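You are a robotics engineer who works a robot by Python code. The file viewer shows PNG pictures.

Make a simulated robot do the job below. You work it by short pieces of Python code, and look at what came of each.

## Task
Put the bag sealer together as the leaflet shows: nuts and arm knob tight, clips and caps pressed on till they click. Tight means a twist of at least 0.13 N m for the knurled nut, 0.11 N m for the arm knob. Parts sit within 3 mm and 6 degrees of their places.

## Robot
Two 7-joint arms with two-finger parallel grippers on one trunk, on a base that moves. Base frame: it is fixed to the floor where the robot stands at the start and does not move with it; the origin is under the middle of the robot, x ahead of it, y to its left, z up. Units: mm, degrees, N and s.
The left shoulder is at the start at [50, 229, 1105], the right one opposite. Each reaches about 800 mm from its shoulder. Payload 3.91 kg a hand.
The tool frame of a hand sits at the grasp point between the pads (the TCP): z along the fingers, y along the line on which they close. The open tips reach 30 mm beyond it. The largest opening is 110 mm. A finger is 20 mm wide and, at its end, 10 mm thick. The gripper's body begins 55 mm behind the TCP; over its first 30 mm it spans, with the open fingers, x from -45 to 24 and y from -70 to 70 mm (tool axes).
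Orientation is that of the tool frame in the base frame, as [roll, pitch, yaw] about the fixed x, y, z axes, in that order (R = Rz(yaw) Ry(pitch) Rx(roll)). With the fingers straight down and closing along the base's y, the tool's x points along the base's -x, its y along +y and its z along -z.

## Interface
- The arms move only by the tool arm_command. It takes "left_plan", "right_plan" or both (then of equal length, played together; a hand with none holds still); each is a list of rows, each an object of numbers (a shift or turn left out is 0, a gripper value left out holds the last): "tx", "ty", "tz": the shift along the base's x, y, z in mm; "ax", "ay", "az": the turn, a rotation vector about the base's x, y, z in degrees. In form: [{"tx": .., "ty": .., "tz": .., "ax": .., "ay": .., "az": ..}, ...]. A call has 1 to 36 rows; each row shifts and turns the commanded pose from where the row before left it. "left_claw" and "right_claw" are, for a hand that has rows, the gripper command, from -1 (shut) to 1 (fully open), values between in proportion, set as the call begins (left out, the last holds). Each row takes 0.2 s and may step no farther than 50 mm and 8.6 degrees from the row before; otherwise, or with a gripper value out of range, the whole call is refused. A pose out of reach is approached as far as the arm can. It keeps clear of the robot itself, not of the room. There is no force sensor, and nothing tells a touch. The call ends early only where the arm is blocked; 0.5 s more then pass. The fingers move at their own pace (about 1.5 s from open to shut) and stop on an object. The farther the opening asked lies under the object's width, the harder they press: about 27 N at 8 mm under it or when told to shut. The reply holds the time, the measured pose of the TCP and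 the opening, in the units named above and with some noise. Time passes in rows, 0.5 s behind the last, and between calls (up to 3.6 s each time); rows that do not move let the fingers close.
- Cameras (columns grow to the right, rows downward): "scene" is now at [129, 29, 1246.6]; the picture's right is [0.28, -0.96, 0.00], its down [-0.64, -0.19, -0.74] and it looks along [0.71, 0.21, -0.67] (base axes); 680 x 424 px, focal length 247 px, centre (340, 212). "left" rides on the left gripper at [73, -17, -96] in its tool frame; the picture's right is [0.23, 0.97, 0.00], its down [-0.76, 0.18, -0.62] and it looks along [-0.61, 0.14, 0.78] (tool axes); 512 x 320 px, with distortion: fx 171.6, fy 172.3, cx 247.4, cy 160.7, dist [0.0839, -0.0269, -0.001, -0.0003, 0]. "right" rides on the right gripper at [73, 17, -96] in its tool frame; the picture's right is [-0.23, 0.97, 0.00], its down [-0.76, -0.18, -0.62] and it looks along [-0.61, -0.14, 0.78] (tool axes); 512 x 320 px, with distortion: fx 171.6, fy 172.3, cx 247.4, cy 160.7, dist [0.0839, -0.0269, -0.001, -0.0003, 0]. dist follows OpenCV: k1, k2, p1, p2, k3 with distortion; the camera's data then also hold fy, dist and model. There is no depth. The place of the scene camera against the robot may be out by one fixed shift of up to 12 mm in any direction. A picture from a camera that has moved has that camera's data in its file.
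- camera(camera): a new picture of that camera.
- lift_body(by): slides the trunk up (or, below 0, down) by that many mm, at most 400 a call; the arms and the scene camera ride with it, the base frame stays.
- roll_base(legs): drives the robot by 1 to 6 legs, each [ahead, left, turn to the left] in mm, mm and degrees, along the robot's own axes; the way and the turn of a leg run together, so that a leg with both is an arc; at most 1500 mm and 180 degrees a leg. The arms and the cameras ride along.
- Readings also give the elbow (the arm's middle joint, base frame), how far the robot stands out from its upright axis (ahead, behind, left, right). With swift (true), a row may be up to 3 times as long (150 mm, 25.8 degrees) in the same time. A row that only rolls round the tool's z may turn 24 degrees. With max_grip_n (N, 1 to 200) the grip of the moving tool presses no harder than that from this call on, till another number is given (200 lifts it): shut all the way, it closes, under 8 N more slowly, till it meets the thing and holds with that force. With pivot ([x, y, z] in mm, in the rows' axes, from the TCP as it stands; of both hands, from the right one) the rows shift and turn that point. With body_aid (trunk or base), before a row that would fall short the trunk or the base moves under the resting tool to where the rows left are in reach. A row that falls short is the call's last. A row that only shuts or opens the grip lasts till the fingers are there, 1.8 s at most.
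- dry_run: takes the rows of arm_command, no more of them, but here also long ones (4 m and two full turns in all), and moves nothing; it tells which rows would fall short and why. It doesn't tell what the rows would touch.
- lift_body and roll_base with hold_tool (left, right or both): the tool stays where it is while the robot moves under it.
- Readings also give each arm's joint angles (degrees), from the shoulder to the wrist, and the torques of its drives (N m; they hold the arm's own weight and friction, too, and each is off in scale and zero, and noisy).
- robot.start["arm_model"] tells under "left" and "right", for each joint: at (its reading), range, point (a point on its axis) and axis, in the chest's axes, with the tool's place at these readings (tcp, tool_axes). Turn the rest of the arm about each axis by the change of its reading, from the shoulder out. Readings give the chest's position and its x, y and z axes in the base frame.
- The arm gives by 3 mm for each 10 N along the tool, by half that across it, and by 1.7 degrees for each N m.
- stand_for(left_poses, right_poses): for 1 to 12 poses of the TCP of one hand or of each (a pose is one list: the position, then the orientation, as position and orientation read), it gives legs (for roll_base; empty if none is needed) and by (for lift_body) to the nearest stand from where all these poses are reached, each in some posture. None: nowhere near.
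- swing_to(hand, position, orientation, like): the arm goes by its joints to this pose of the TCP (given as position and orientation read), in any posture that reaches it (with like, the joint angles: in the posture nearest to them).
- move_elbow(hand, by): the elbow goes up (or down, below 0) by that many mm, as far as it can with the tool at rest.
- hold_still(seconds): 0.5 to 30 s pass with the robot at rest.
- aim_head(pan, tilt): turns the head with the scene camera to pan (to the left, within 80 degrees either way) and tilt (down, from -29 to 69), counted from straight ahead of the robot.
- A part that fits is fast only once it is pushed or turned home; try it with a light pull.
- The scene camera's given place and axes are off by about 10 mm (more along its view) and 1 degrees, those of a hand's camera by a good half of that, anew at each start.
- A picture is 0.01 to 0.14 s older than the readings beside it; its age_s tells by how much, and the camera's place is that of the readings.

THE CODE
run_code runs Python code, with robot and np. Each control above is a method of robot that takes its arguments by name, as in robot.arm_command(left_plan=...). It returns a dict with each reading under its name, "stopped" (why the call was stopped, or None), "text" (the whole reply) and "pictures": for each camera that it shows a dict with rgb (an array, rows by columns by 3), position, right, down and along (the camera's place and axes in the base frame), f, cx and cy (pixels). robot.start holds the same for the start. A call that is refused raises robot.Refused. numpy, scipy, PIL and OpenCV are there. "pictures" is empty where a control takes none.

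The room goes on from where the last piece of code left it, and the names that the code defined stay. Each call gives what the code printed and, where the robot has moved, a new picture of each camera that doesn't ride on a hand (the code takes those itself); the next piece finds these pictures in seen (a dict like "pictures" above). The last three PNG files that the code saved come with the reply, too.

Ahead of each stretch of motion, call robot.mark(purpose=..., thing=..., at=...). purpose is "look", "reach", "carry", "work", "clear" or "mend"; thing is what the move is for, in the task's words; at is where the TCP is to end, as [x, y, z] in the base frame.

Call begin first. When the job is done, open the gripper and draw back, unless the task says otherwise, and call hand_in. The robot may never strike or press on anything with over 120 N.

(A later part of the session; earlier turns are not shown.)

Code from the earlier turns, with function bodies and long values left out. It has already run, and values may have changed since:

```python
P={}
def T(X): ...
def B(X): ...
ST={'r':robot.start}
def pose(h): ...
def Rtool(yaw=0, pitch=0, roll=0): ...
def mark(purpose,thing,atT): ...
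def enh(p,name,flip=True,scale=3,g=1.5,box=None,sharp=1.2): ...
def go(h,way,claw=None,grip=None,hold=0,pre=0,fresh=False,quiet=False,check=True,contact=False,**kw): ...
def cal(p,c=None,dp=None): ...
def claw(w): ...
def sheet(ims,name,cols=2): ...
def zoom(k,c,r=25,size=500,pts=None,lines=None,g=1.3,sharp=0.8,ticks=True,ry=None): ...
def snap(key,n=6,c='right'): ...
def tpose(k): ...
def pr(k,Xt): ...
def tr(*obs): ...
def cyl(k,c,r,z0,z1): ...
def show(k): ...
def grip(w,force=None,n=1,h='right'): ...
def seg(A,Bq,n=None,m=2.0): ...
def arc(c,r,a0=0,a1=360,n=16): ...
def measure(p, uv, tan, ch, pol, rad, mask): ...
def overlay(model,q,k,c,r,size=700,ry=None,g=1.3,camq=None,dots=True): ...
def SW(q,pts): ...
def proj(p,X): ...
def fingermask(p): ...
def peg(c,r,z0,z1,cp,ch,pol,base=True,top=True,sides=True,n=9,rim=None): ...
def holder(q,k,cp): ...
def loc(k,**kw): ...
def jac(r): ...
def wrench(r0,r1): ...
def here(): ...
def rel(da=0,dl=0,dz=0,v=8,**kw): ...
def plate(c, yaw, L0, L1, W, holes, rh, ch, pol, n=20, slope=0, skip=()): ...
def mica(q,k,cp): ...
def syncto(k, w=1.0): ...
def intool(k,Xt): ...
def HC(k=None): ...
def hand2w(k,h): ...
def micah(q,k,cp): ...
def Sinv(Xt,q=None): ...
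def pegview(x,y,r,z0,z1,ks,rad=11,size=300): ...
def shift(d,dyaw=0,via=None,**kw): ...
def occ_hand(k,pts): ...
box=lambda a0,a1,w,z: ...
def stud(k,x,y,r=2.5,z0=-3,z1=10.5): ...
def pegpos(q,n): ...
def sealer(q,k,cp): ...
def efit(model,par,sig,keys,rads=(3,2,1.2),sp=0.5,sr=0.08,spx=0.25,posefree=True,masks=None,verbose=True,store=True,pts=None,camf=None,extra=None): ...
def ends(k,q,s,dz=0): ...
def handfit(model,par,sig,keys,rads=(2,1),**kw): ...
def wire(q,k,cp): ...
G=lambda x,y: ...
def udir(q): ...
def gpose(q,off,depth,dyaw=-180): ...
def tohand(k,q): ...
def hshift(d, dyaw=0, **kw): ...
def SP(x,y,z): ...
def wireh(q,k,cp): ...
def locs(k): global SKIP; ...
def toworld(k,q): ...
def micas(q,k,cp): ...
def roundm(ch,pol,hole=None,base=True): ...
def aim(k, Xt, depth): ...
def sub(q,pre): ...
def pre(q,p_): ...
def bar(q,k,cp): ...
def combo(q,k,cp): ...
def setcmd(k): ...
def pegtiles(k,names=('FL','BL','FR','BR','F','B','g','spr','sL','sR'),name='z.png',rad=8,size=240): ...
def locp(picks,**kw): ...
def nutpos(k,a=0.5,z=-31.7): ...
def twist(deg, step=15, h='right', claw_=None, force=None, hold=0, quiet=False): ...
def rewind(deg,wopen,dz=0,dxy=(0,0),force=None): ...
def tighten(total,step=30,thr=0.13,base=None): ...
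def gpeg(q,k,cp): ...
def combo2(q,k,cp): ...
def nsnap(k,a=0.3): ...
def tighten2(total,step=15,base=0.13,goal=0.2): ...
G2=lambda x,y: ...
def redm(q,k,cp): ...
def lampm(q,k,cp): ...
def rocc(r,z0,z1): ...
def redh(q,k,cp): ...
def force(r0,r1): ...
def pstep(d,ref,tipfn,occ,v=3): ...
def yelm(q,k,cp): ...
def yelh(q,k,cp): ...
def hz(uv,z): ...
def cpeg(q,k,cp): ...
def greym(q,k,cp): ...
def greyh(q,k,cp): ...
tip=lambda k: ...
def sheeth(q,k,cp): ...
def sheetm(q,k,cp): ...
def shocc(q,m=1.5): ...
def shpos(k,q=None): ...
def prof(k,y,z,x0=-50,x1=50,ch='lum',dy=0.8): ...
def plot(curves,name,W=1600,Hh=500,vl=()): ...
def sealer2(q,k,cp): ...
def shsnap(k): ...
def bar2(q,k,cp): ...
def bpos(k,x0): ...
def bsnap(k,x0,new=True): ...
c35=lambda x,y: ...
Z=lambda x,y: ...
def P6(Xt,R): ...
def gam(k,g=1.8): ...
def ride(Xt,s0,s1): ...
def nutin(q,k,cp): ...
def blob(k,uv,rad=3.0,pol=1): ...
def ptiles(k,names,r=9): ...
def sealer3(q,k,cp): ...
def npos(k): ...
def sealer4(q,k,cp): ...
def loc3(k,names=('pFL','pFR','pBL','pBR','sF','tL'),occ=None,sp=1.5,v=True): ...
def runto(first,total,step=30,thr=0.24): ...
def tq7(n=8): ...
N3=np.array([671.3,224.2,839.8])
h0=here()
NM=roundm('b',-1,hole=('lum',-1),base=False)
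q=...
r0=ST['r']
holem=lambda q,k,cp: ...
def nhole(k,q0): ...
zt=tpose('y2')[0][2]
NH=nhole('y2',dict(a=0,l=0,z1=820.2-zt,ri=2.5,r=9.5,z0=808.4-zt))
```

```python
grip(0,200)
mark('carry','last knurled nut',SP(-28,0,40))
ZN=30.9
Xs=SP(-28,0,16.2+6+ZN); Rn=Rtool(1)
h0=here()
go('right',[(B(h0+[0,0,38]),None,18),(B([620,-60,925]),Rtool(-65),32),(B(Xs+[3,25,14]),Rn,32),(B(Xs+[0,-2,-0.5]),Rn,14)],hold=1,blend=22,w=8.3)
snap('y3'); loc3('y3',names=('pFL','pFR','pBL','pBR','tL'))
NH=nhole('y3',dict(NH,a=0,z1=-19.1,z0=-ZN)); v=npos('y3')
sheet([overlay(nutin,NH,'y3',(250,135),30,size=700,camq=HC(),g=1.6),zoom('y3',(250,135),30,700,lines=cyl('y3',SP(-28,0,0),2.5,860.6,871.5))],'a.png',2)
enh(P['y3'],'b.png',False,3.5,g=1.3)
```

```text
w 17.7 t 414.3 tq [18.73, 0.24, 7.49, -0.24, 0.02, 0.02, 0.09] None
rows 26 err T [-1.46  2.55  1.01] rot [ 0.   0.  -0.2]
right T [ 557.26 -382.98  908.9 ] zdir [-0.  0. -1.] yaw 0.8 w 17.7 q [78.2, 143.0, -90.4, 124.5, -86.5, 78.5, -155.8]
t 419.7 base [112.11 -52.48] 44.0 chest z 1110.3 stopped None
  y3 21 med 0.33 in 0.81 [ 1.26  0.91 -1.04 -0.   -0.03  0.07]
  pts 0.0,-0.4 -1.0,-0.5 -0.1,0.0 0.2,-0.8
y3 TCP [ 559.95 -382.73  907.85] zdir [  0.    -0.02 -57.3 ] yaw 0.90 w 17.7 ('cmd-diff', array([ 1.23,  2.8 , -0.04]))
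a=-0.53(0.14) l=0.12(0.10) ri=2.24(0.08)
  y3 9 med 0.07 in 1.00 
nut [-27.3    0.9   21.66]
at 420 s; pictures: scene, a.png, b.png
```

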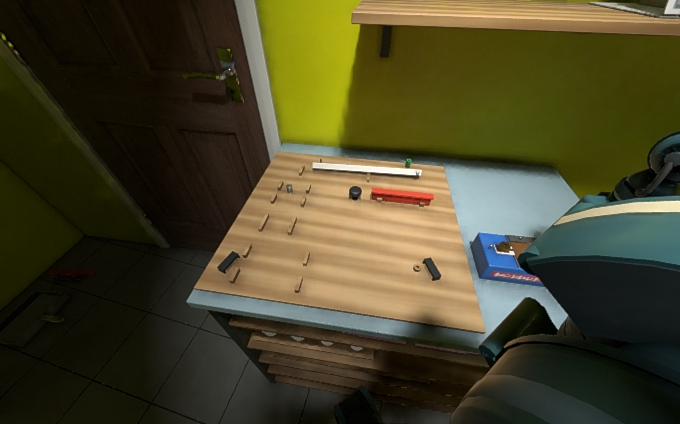

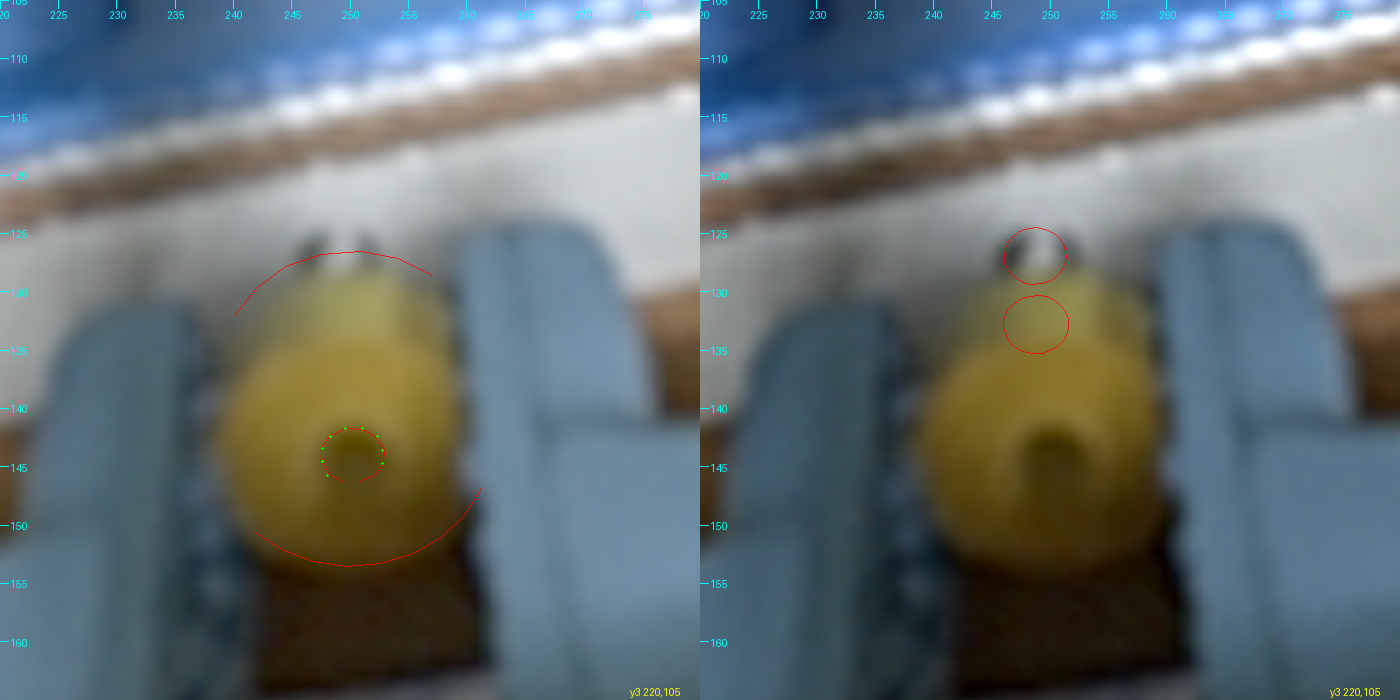

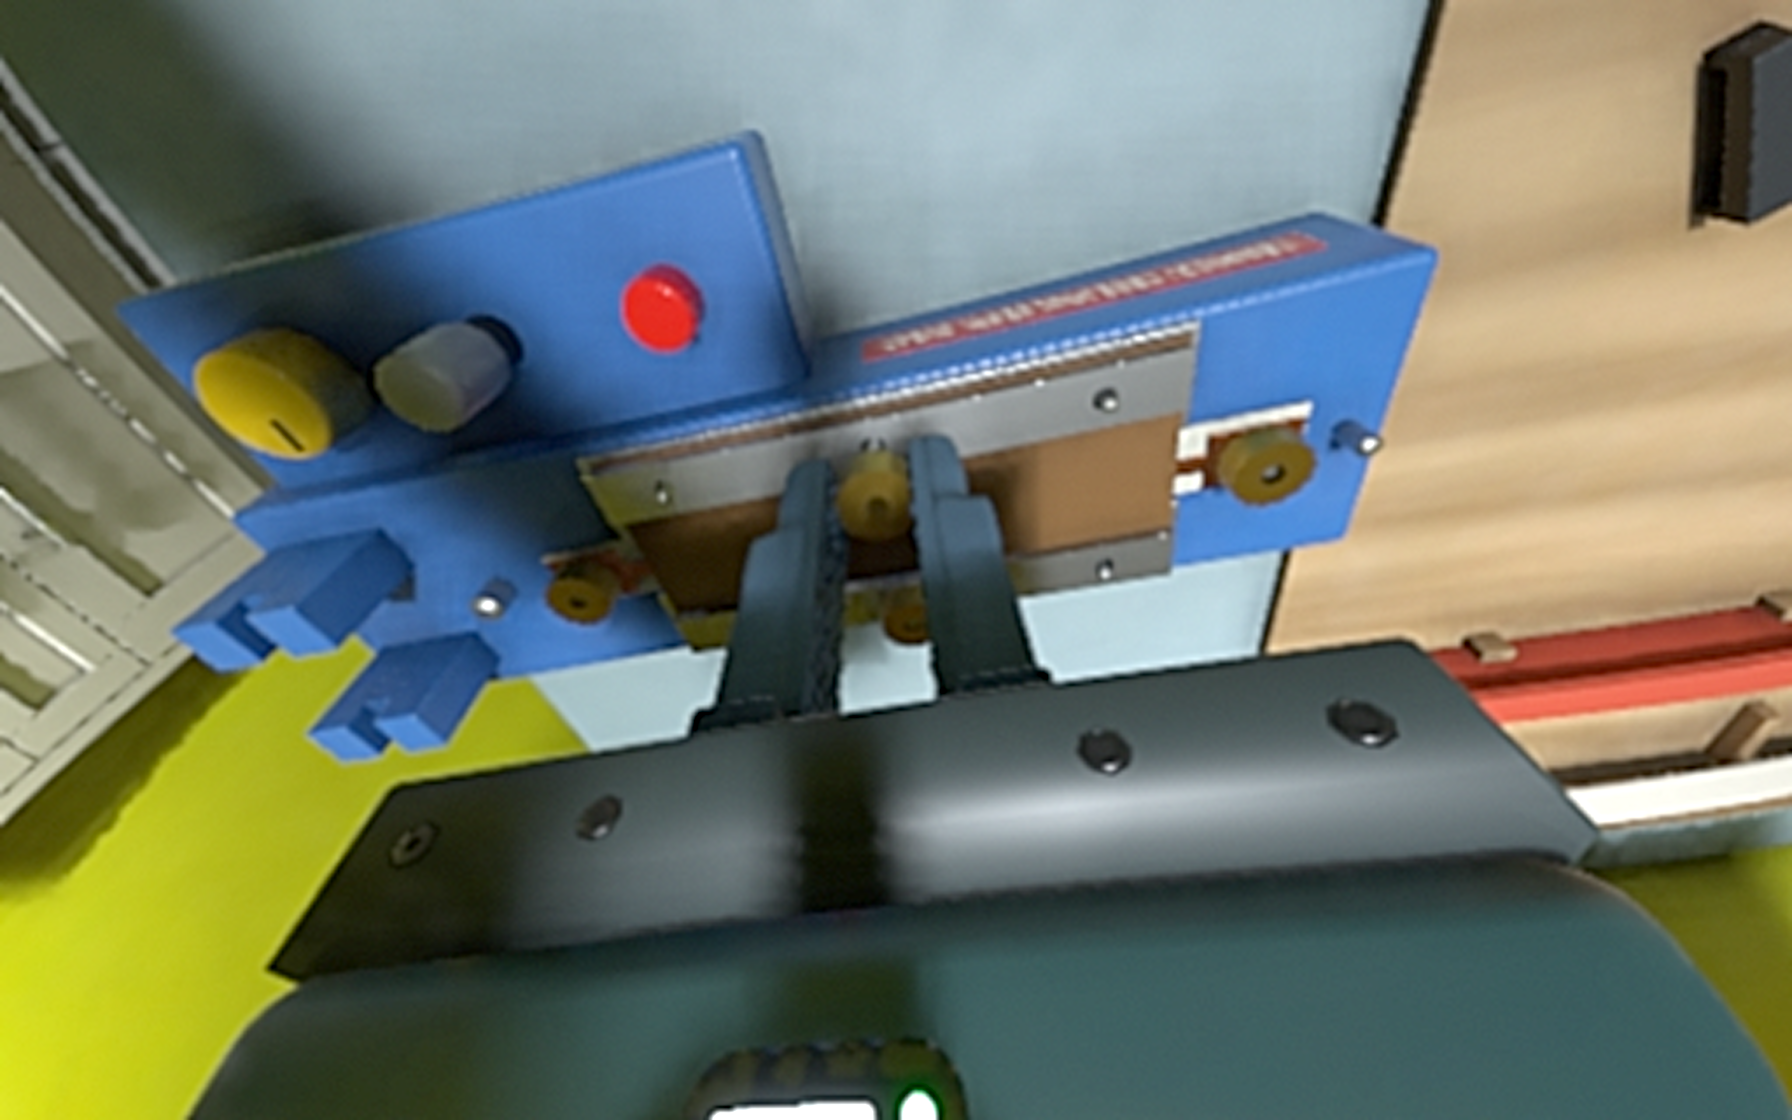

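```python
NH.update(a=-0.35,l=-0.05); v=npos('y3')
r0=ST['r']
shift([-28-v[0],-v[1]+0.2,-8.5],via=[-28-v[0],-v[1]+0.2,-3],v=2.5,blend=1,contact=True,quiet=True)
F_=force(r0,ST['r']); print(F_)
if abs(F_[2])<3:
    shift([0,0,-5.6],v=2,contact=True); print(force(r0,ST['r']))
snap('y4'); loc3('y4',names=('pFL','pBL','tL')); v=npos('y4')
sheet([zoom('y4',(250,135),30,700,lines=cyl('y4',SP(-28,0,0),2.5,860.6,871.5))],'a.png',1)
```

```text
nut [-27.11   0.72  21.66]
[-1.32 -0.09 -7.09]
  y4 14 med 0.29 in 0.79 [ 1.75  0.26 -1.53 -0.03 -0.02  0.03]
  pts 0.2,-0.0 -0.1,0.0 -0.0,-0.7
y4 TCP [ 559.02 -383.07  900.44] zdir [  0.24  -0.05 -57.3 ] yaw 0.87 w 17.7 ('cmd-diff', array([1.19, 2.99, 1.05]))
nut [-27.91   0.38  14.25]
at 421 s; pictures: scene, a.png
```

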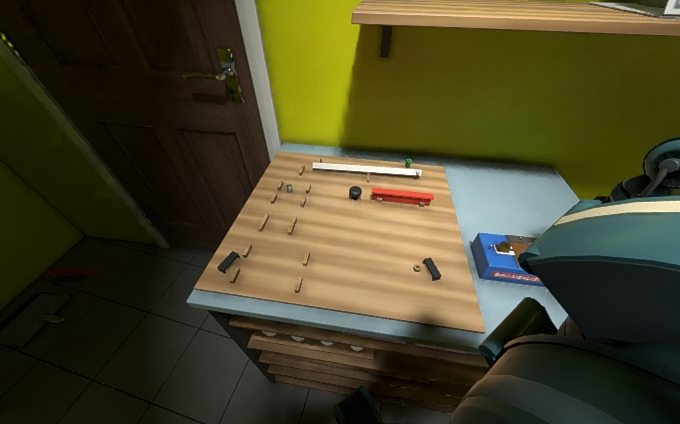

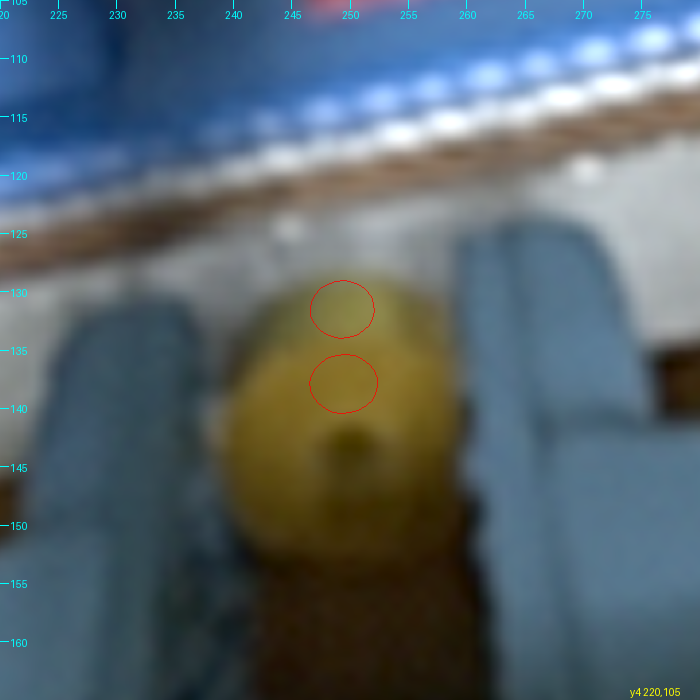

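```python
mark('work','last knurled nut',SP(-28,0,37))
r=twist(60,15); print(force(r0,r))
snap('y5'); loc3('y5',names=('pFL','pBL','tL')); v=npos('y5')
sheet([zoom('y5',(250,135),30,700,lines=cyl('y5',SP(-28,0,0),2.5,860.6,871.5))],'a.png',1)
```

```text
twist 60 err [0.33 2.91 0.51] rot [ 0.33 -0.16 -0.6 ] z 899.9 w 17.7 q7 -95.7 tq [-5.97, 2.4, 7.0, -1.24, 0.23, 0.87, 0.14] 
[-4.24 -0.98 -0.59]
  y5 28 med 0.20 in 0.96 [-0.06 -0.05  0.31 -0.03 -0.03  0.11]
  pts -0.2,-0.2 0.1,0.2
y5 TCP [ 558.51 -383.81  899.67] zdir [  0.11   0.35 -57.3 ] yaw -59.38 w 17.7 ('cmd-diff', array([0.69, 2.25, 0.28]))
nut [-28.36   0.19  13.48]
at 422 s; pictures: scene, a.png
```

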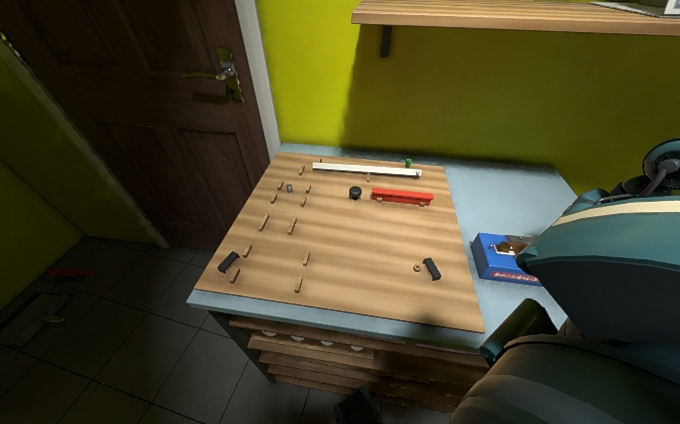

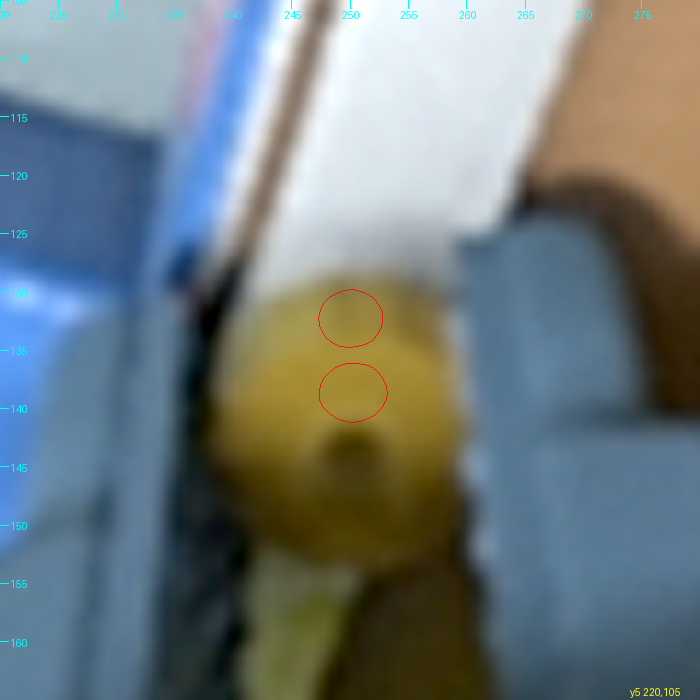

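```python
shift([0.3,0,-4.5],v=2,contact=True,quiet=True); F_=force(r0,ST['r']); print(F_)
if F_[2]>-6:
    shift([0,0,-2.4],v=2,contact=True,quiet=True); F_=force(r0,ST['r']); print(F_,pose('right')[0][2])
    r=twist(254,21); print(force(r0,r))
snap('y6'); loc3('y6',names=('pFL','pBL','tL')); v=npos('y6')
sheet([zoom('y6',(250,135),30,700,lines=cyl('y6',SP(-28,0,0),2.5,860.6,871.5),g=2)],'a.png',1)
```

```text
[-3.18 -1.52 -0.19]
[-3.63 -2.46 -8.52] 896.4
twist 254 err [-0.51  1.62  2.61] rot [ 0.   -0.14 -0.2 ] z 895.1 w 17.5 q7 157.8 tq [-5.36, 3.91, 5.42, -1.63, -0.09, -0.02, 0.2] 
[ 0.03 -1.38 -7.39]
  y6 16 med 0.29 in 0.88 [-0.26  0.59  0.6   0.01  0.   -0.01]
y6 TCP [ 558.23 -383.24  895.89] zdir [  0.18  -0.   -57.3 ] yaw 46.81 w 17.5 ('cmd-diff', array([0.1 , 2.82, 3.4 ]))
nut [-28.6    0.01   9.7 ]
at 427 s; pictures: scene, a.png
```

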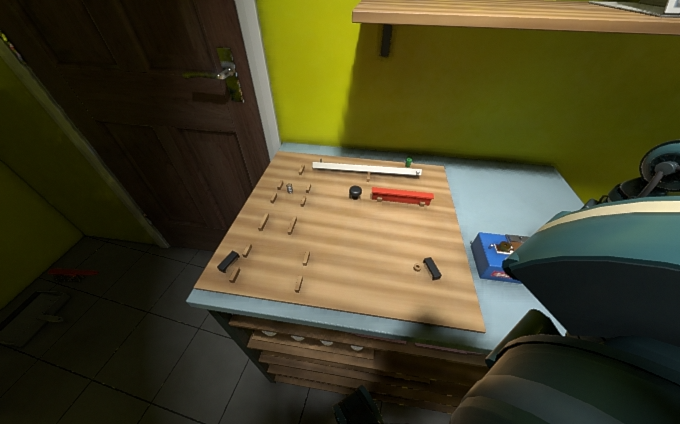

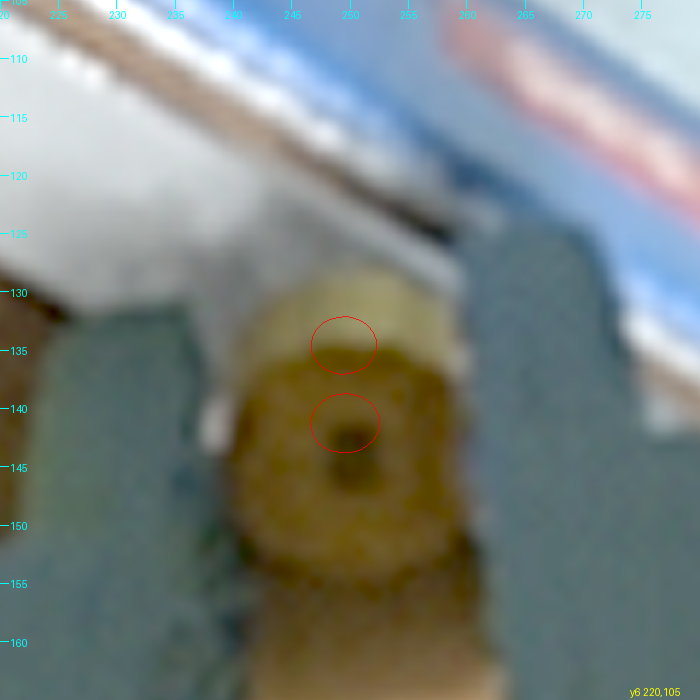

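```python
for i,dz in enumerate((0.3,0,-0.4)):
    rewind(317,24.5,dz=dz,dxy=(0.3,0) if i==0 else (0,0),force=20 if i<2 else 200)
    if i<2: r=twist(317,23); print(force(r0,r))
    else: print(runto(200,317,117))
snap('y7'); loc3('y7',names=('pFL','pBL','tL'))
sheet([zoom('y7',(250,135),30,700,lines=cyl('y7',SP(-28,0,0),2.5,860.6,871.5)+cyl('y7',SP(-28,0,0),9.2,860.6,872.5),g=2)],'a.png',1)
```

```text
twist -317 err [-0.8   1.4   1.51] rot [ 0.1   0.01 -0.2 ] z 894.3 w 24.7 q7 -158.8 tq [-4.99, 2.24, 7.54, -1.38, 0.04, -0.04, 0.11] 
w 17.9 t 432.6 tq [-4.77, 1.78, 7.78, -1.1, 0.02, 0.13, 0.1] None
twist 317 err [-0.77  0.95  0.01] rot [-0.21  0.06  0.  ] z 892.8 w 17.9 q7 158.1 tq [-4.85, 5.0, 10.46, -1.73, -0.04, 0.04, 0.1] 
[-0.36 -0.68 10.89]
twist -317 err [-1.52  1.49  1.11] rot [0.3  0.02 0.1 ] z 893.9 w 24.9 q7 -159.1 tq [-5.46, 2.65, 8.15, -1.47, 0.11, 0.11, 0.12] 
w 18.0 t 442.4 tq [-5.24, 1.6, 7.87, -1.54, 0.14, 0.19, 0.12] None
twist 317 err [-0.42  1.02  0.51] rot [-0.28 -0.01 -0.2 ] z 893.3 w 18.0 q7 158.4 tq [-4.88, 2.68, 7.53, -0.56, 0.36, -0.19, 0.16] 
[-0.14  1.89 -1.24]
twist -317 err [-0.68  2.43  1.71] rot [0.  0.  0.1] z 894.1 w 24.9 q7 -158.8 tq [-5.09, 1.72, 7.56, -1.57, 0.01, -0.02, 0.18] 
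w 18.1 t 451.6 tq [-4.97, 2.47, 8.03, -1.75, 0.02, 0.08, 0.08] None
twist 200 err [0.37 2.1  1.21] rot [-0.11 -0.38 -0.6 ] z 893.6 w 17.7 q7 41.8 tq [-5.28, 3.48, 6.11, -1.29, 0.16, 0.67, 0.16] 
twist 117 err [-1.6   2.83 -0.09] rot [-0.28 -0.01 -0.3 ] z 892.3 w 17.7 q7 158.6 tq [-4.65, 3.32, 9.05, -0.95, 0.34, -0.2, 0.13] 
(317, False)
  y7 16 med 0.07 in 1.00 [-0.16  0.11  0.78  0.   -0.   -0.02]
y7 TCP [ 557.07 -383.32  893.29] zdir [ -0.03  -0.26 -57.3 ] yaw 46.66 w 17.7 ('cmd-diff', array([-1.36,  2.74,  0.9 ]))
at 456 s; pictures: scene, a.png
```

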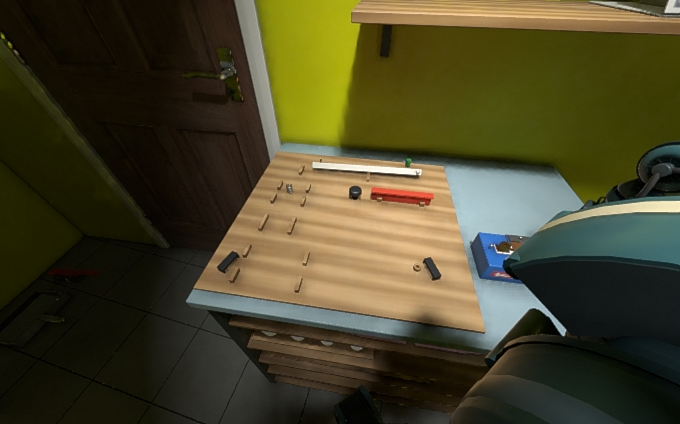

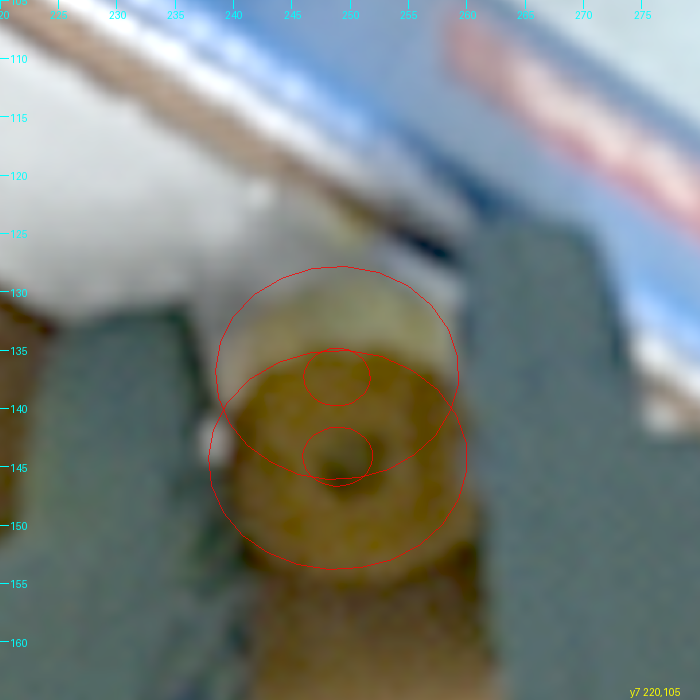

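```python
rewind(317,24.5,dz=-0.5,force=200)
print(runto(190,317,25))
```

```text
twist -317 err [-1.91  2.63  0.01] rot [ 0.11 -0.09  0.1 ] z 891.9 w 24.4 q7 -159.0 tq [-5.31, 1.86, 7.95, -1.53, 0.13, 0.19, 0.13] 
w 17.8 t 460.7 tq [-5.6, 2.39, 8.03, -1.33, -0.07, 0.19, 0.05] None
twist 190 err [-0.49  2.89 -0.09] rot [-0.02 -0.2  -0.4 ] z 891.8 w 17.6 q7 31.5 tq [-5.76, 3.38, 7.46, -1.29, -0.05, 0.79, 0.15] 
twist 25 err [-0.61  2.62 -0.09] rot [-0.07 -0.31 -0.4 ] z 891.8 w 17.6 q7 56.6 tq [-4.95, 4.16, 7.51, -0.9, 0.32, 0.48, 0.12] 
twist 25 err [-0.78  2.47 -0.09] rot [-0.25 -0.17 -0.3 ] z 891.8 w 17.6 q7 81.5 tq [-4.66, 3.86, 7.43, -1.11, 0.44, 0.64, 0.13] 
twist 25 err [-1.05  2.59 -0.19] rot [-0.28 -0.15 -0.1 ] z 891.7 w 17.6 q7 106.5 tq [-5.13, 4.46, 10.21, -1.64, -0.05, 0.19, 0.2] 
twist 25 err [-0.15  1.12 -0.29] rot [ 0.  0. -0.] z 891.6 w 18.3 q7 131.0 tq [-3.94, 4.37, 9.9, -2.11, 0.13, -0.34, 0.34] 
(290, True)
at 467 s; pictures: scene
```

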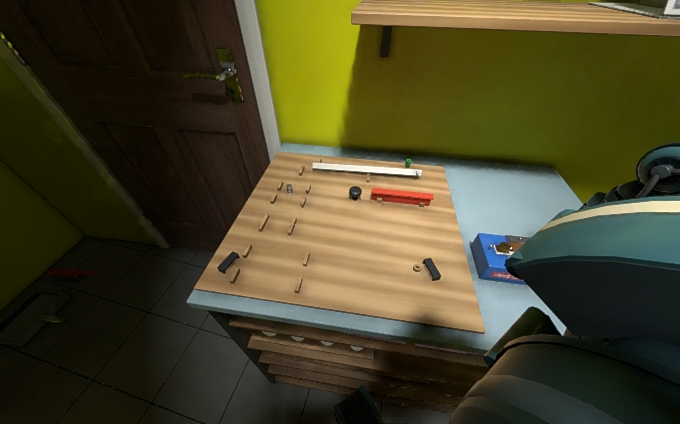

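```python
r=twist(8,15)
if r['right_width']<18.9: r=twist(8,15)
```

```text
twist 8 err [-0.25  1.16  0.01] rot [0.04 0.09 0.3 ] z 891.9 w 18.8 q7 138.6 tq [-4.81, 3.49, 8.68, -2.05, 0.03, -0.35, 0.36] 
twist 8 err [0.02 2.57 1.21] rot [-0.03  0.14  0.1 ] z 893.1 w 18.9 q7 146.9 tq [-5.01, 3.17, 8.72, -1.7, 0.15, 0.0, 0.24]
at 469 s; pictures: scene
```

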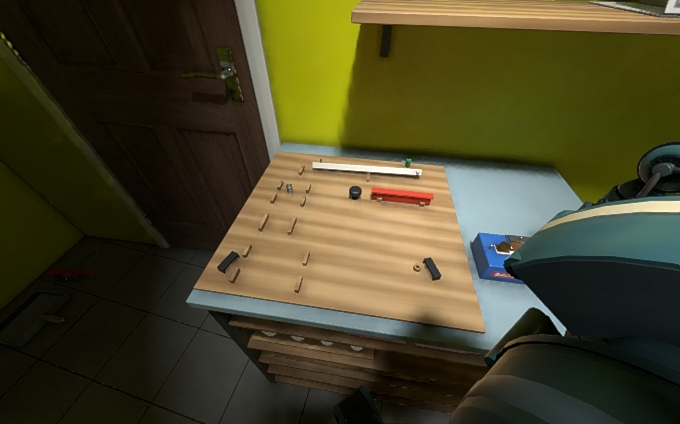

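```python
mark('clear','last knurled nut',here()+[0,0,40])
grip(28,n=1)
SPR=np.array([733.,204.])
ks=['w1','w2','x1','x4','y1','y2']
sheet([zoom(k,pr(k,[[733,204,820]])[0],24,600,lines=cyl(k,SPR,8,808.4,832)) for k in ks],'a.png',3)
```

```text
w 27.8 t 469.8 tq [-4.58, 3.07, 7.29, -1.81, -0.01, -0.01, 0.12] None
at 470 s; pictures: scene, a.png
```

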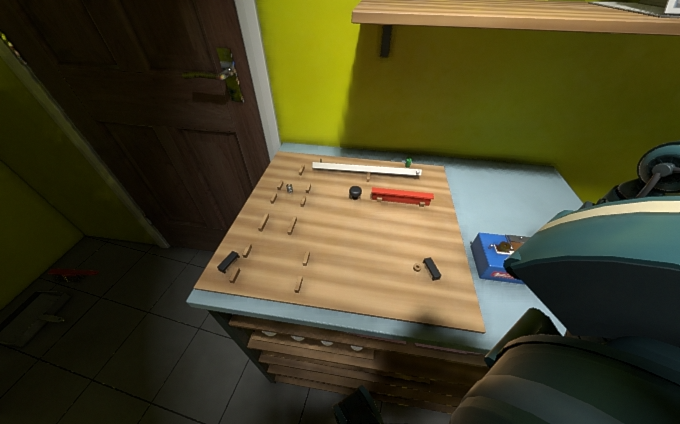

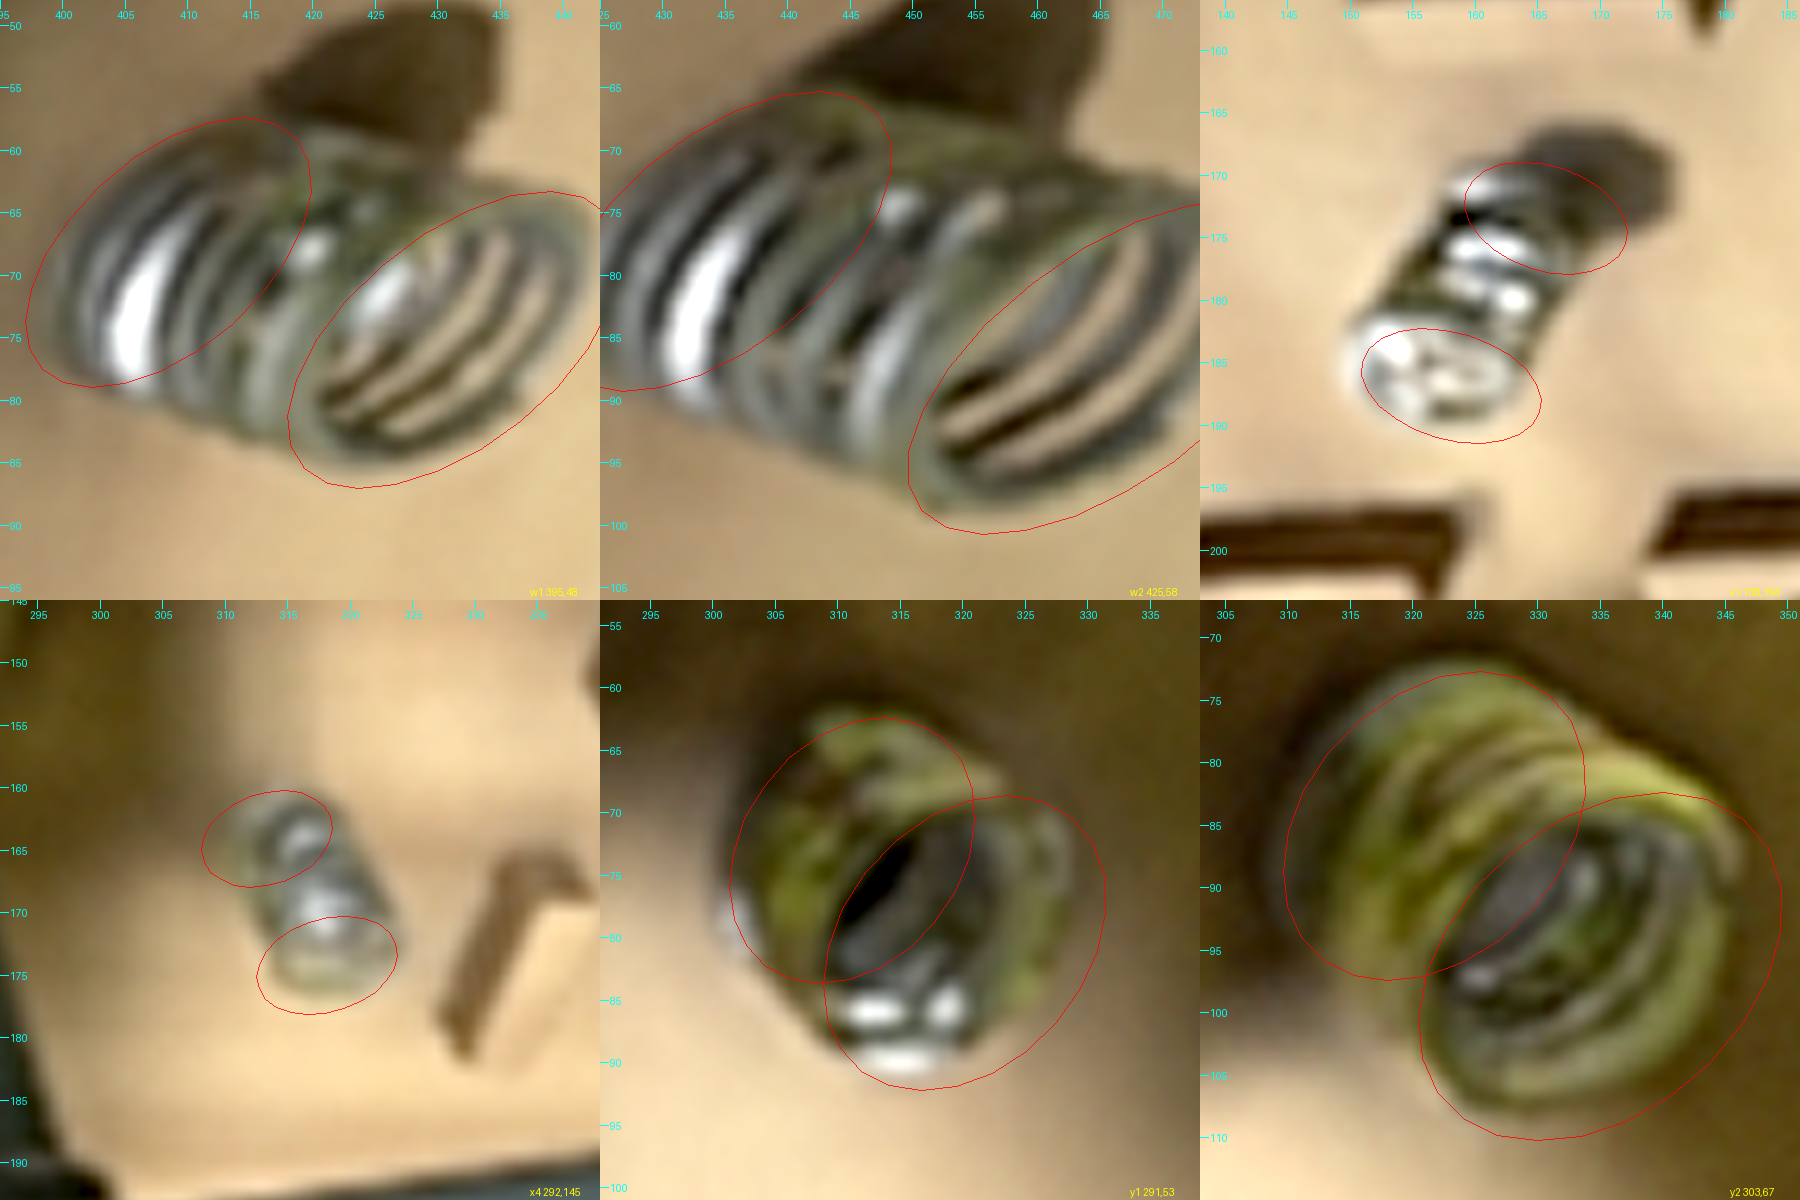

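```python
St=tr(('w1',(430.5,74)),('x1',(157,185.5)),('x4',(318.3,173.5)),('y1',(318.5,80)),('y2',(333.5,95.3)))
ims=[]
for k in ['x6','x7','x8','y3','y4','p18']:
    ims.append(zoom(k,pr(k,[SP(0,-132.6,3)])[0],16,600,lines=cyl(k,SP(0,-132.6,0),3.5,852.3,865)))
sheet(ims,'a.png',3)
```

```text
[732.69 205.   830.95] [0.2, 1.1, 0.5, 0.2, 0.6]
at 470 s; pictures: a.png
```

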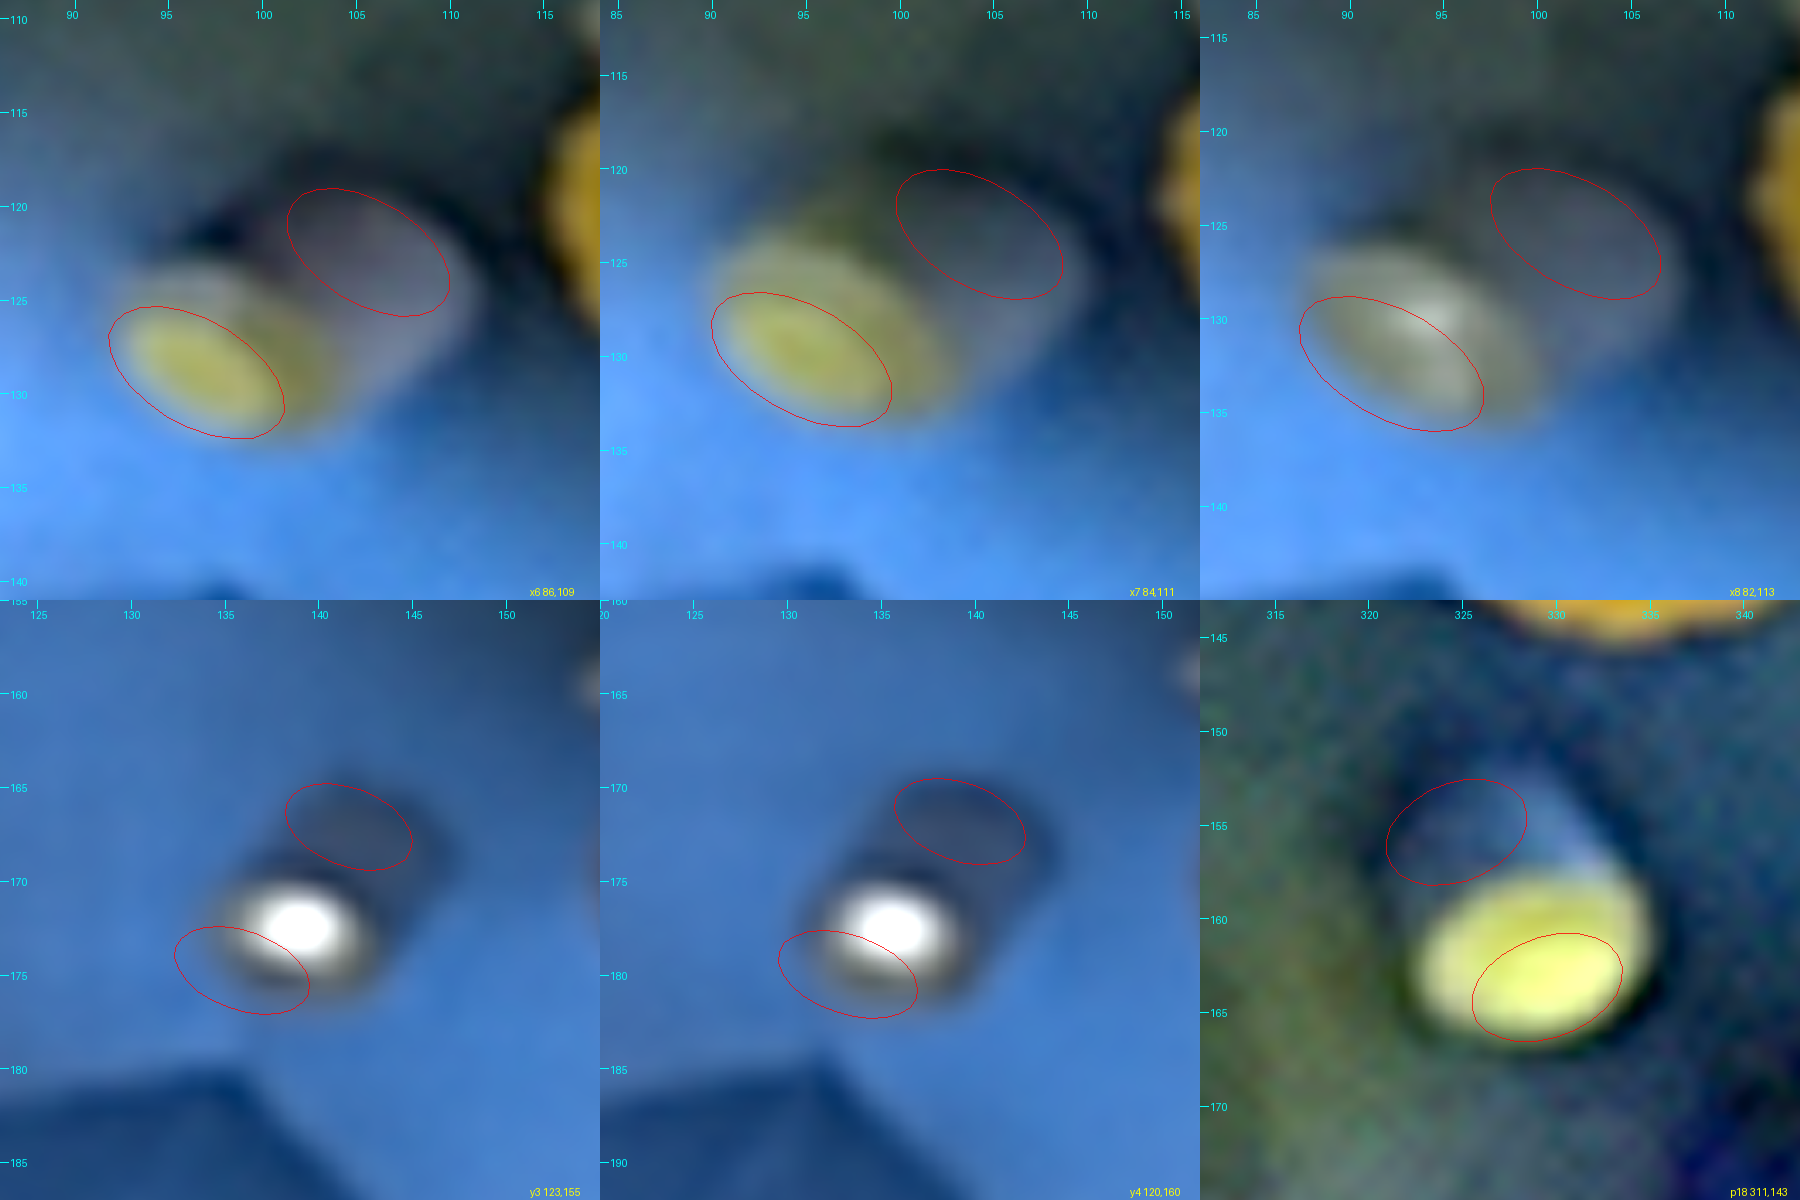

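```python
vis=[]
for k in P:
    if P[k].get('cam')=='right' and 'st' in P[k]:
        try:
            c=cal(P[k]); X=SP(0,-170,30); d=(B(X)-c['position'])@c['along']; m=fingermask(P[k]); n=0
            for x in(-22,22):
                for y in(-155,-185):
                    uv=pr(k,[SP(x,y,35)])[0]
                    if d>0 and 3<uv[0]<508 and 3<uv[1]<316 and m[int(uv[1]),int(uv[0])]>0: n+=1
            if n>=2: vis.append((k,n,round(np.linalg.norm(B(X)-c['position'])),Sinv(T(c['position'])).round(0),'dp' in P[k]))
        except Exception as e: pass
for v in vis: print(v)
sheet([zoom('y3',(95,182),55,1650,ry=42,g=1.2)],'a.png',1)
```

```text
('c3', 2, 216, array([-27., -24., 186.]), True)
('c4', 2, 214, array([-55., -12., 164.]), True)
('c5', 2, 201, array([-54., -19., 151.]), True)
('i1', 3, 166, array([-75., -85., 151.]), True)
('i2', 3, 159, array([-76., -84., 139.]), True)
('i3', 3, 158, array([-76., -84., 139.]), True)
('i4', 3, 156, array([-75., -84., 137.]), True)
('i7', 4, 125, array([ -64., -142.,  133.]), True)
('i8', 4, 126, array([ -64., -141.,  135.]), True)
('i9', 4, 126, array([ -64., -141.,  135.]), True)
('i10', 4, 126, array([ -64., -141.,  135.]), True)
('i11', 4, 126, array([ -64., -141.,  134.]), True)
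('i12', 4, 125, array([ -63., -140.,  134.]), True)
('q1', 3, 179, array([-61., -71., 167.]), True)
('x6', 3, 228, array([-49.,  16., 153.]), True)
('x7', 3, 224, array([-49.,  14., 149.]), True)
('x8', 3, 222, array([-49.,  14., 145.]), True)
('y3', 4, 244, array([-103.,   16.,  151.]), True)
('y4', 3, 241, array([-104.,   15.,  143.]), True)
at 470 s; pictures: a.png
```

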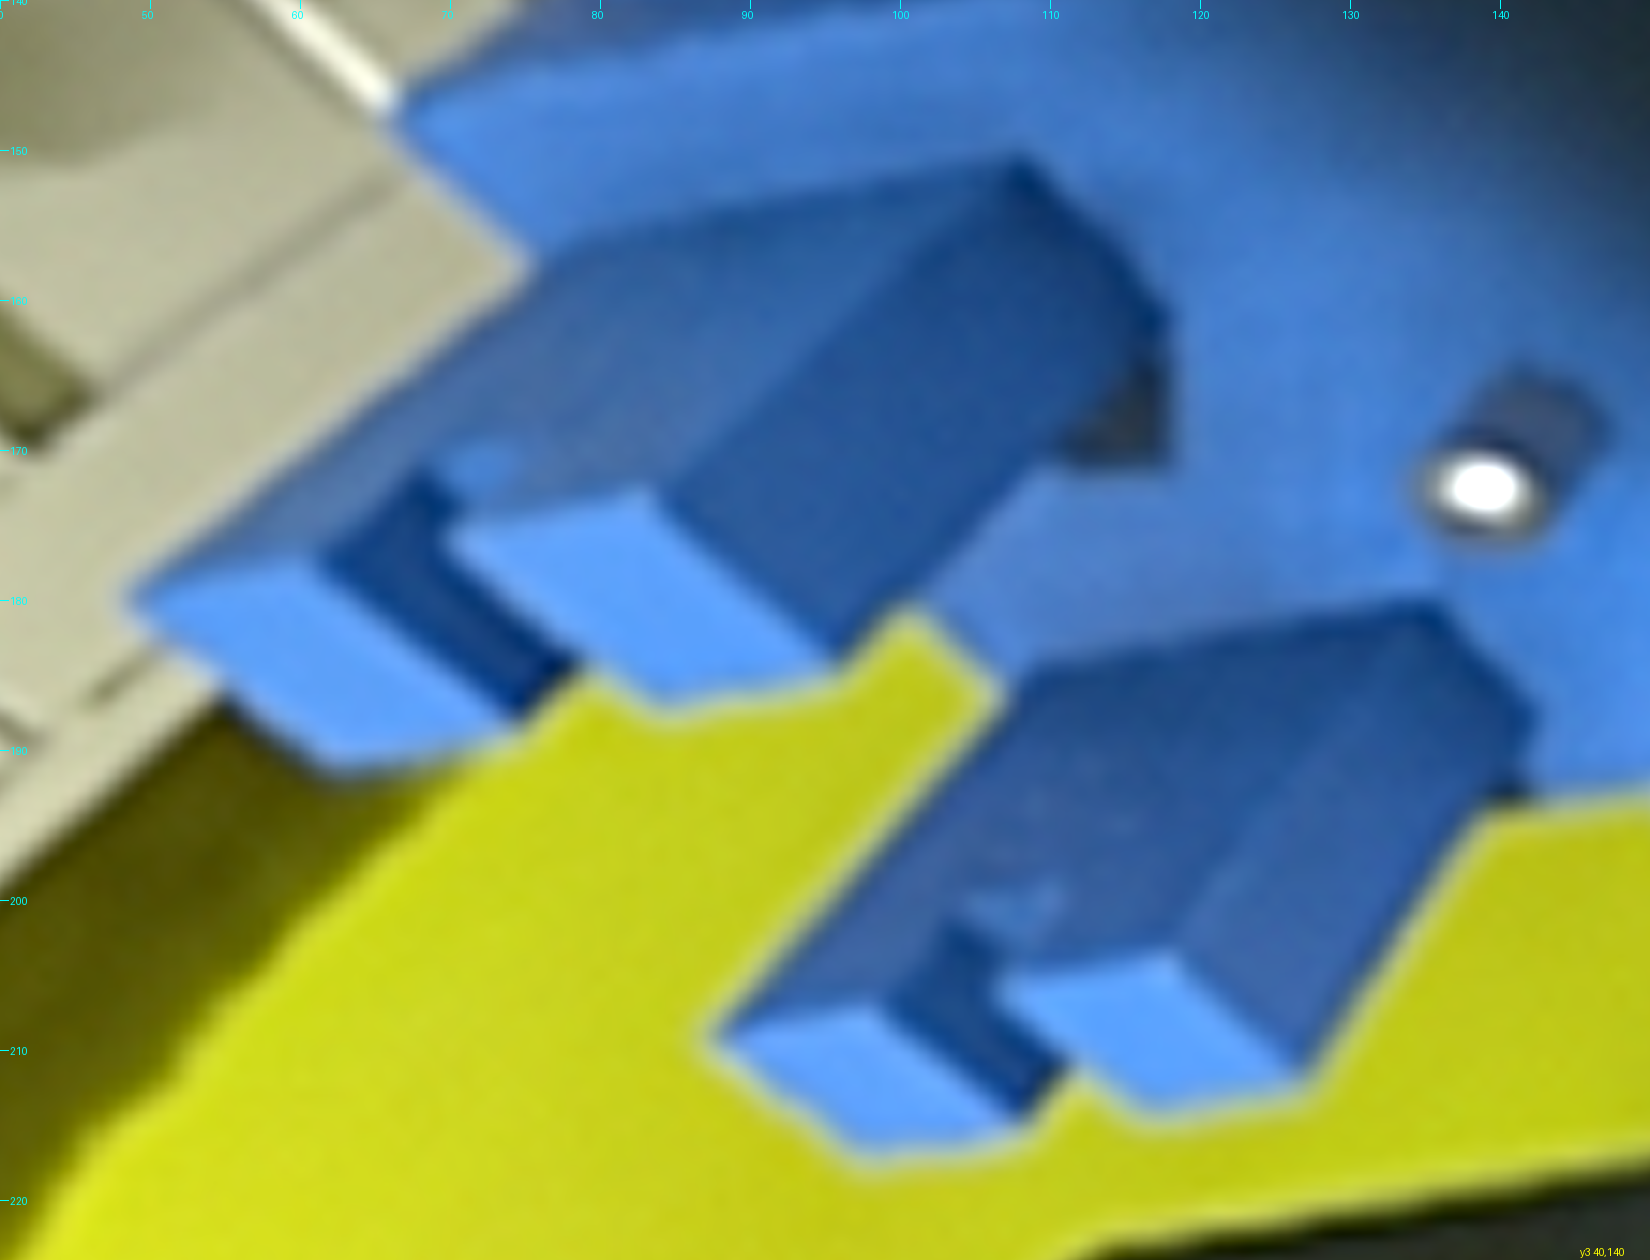

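```python
sheet([zoom('i7',pr('i7',[SP(0,-170,25)])[0],75,1500,ry=60,g=1.5)],'a.png',1)
sheet([zoom('x6',(60,150),60,1500,ry=50,g=1.4)],'b.png',1)
```

```text
at 470 s; pictures: a.png, b.png
```

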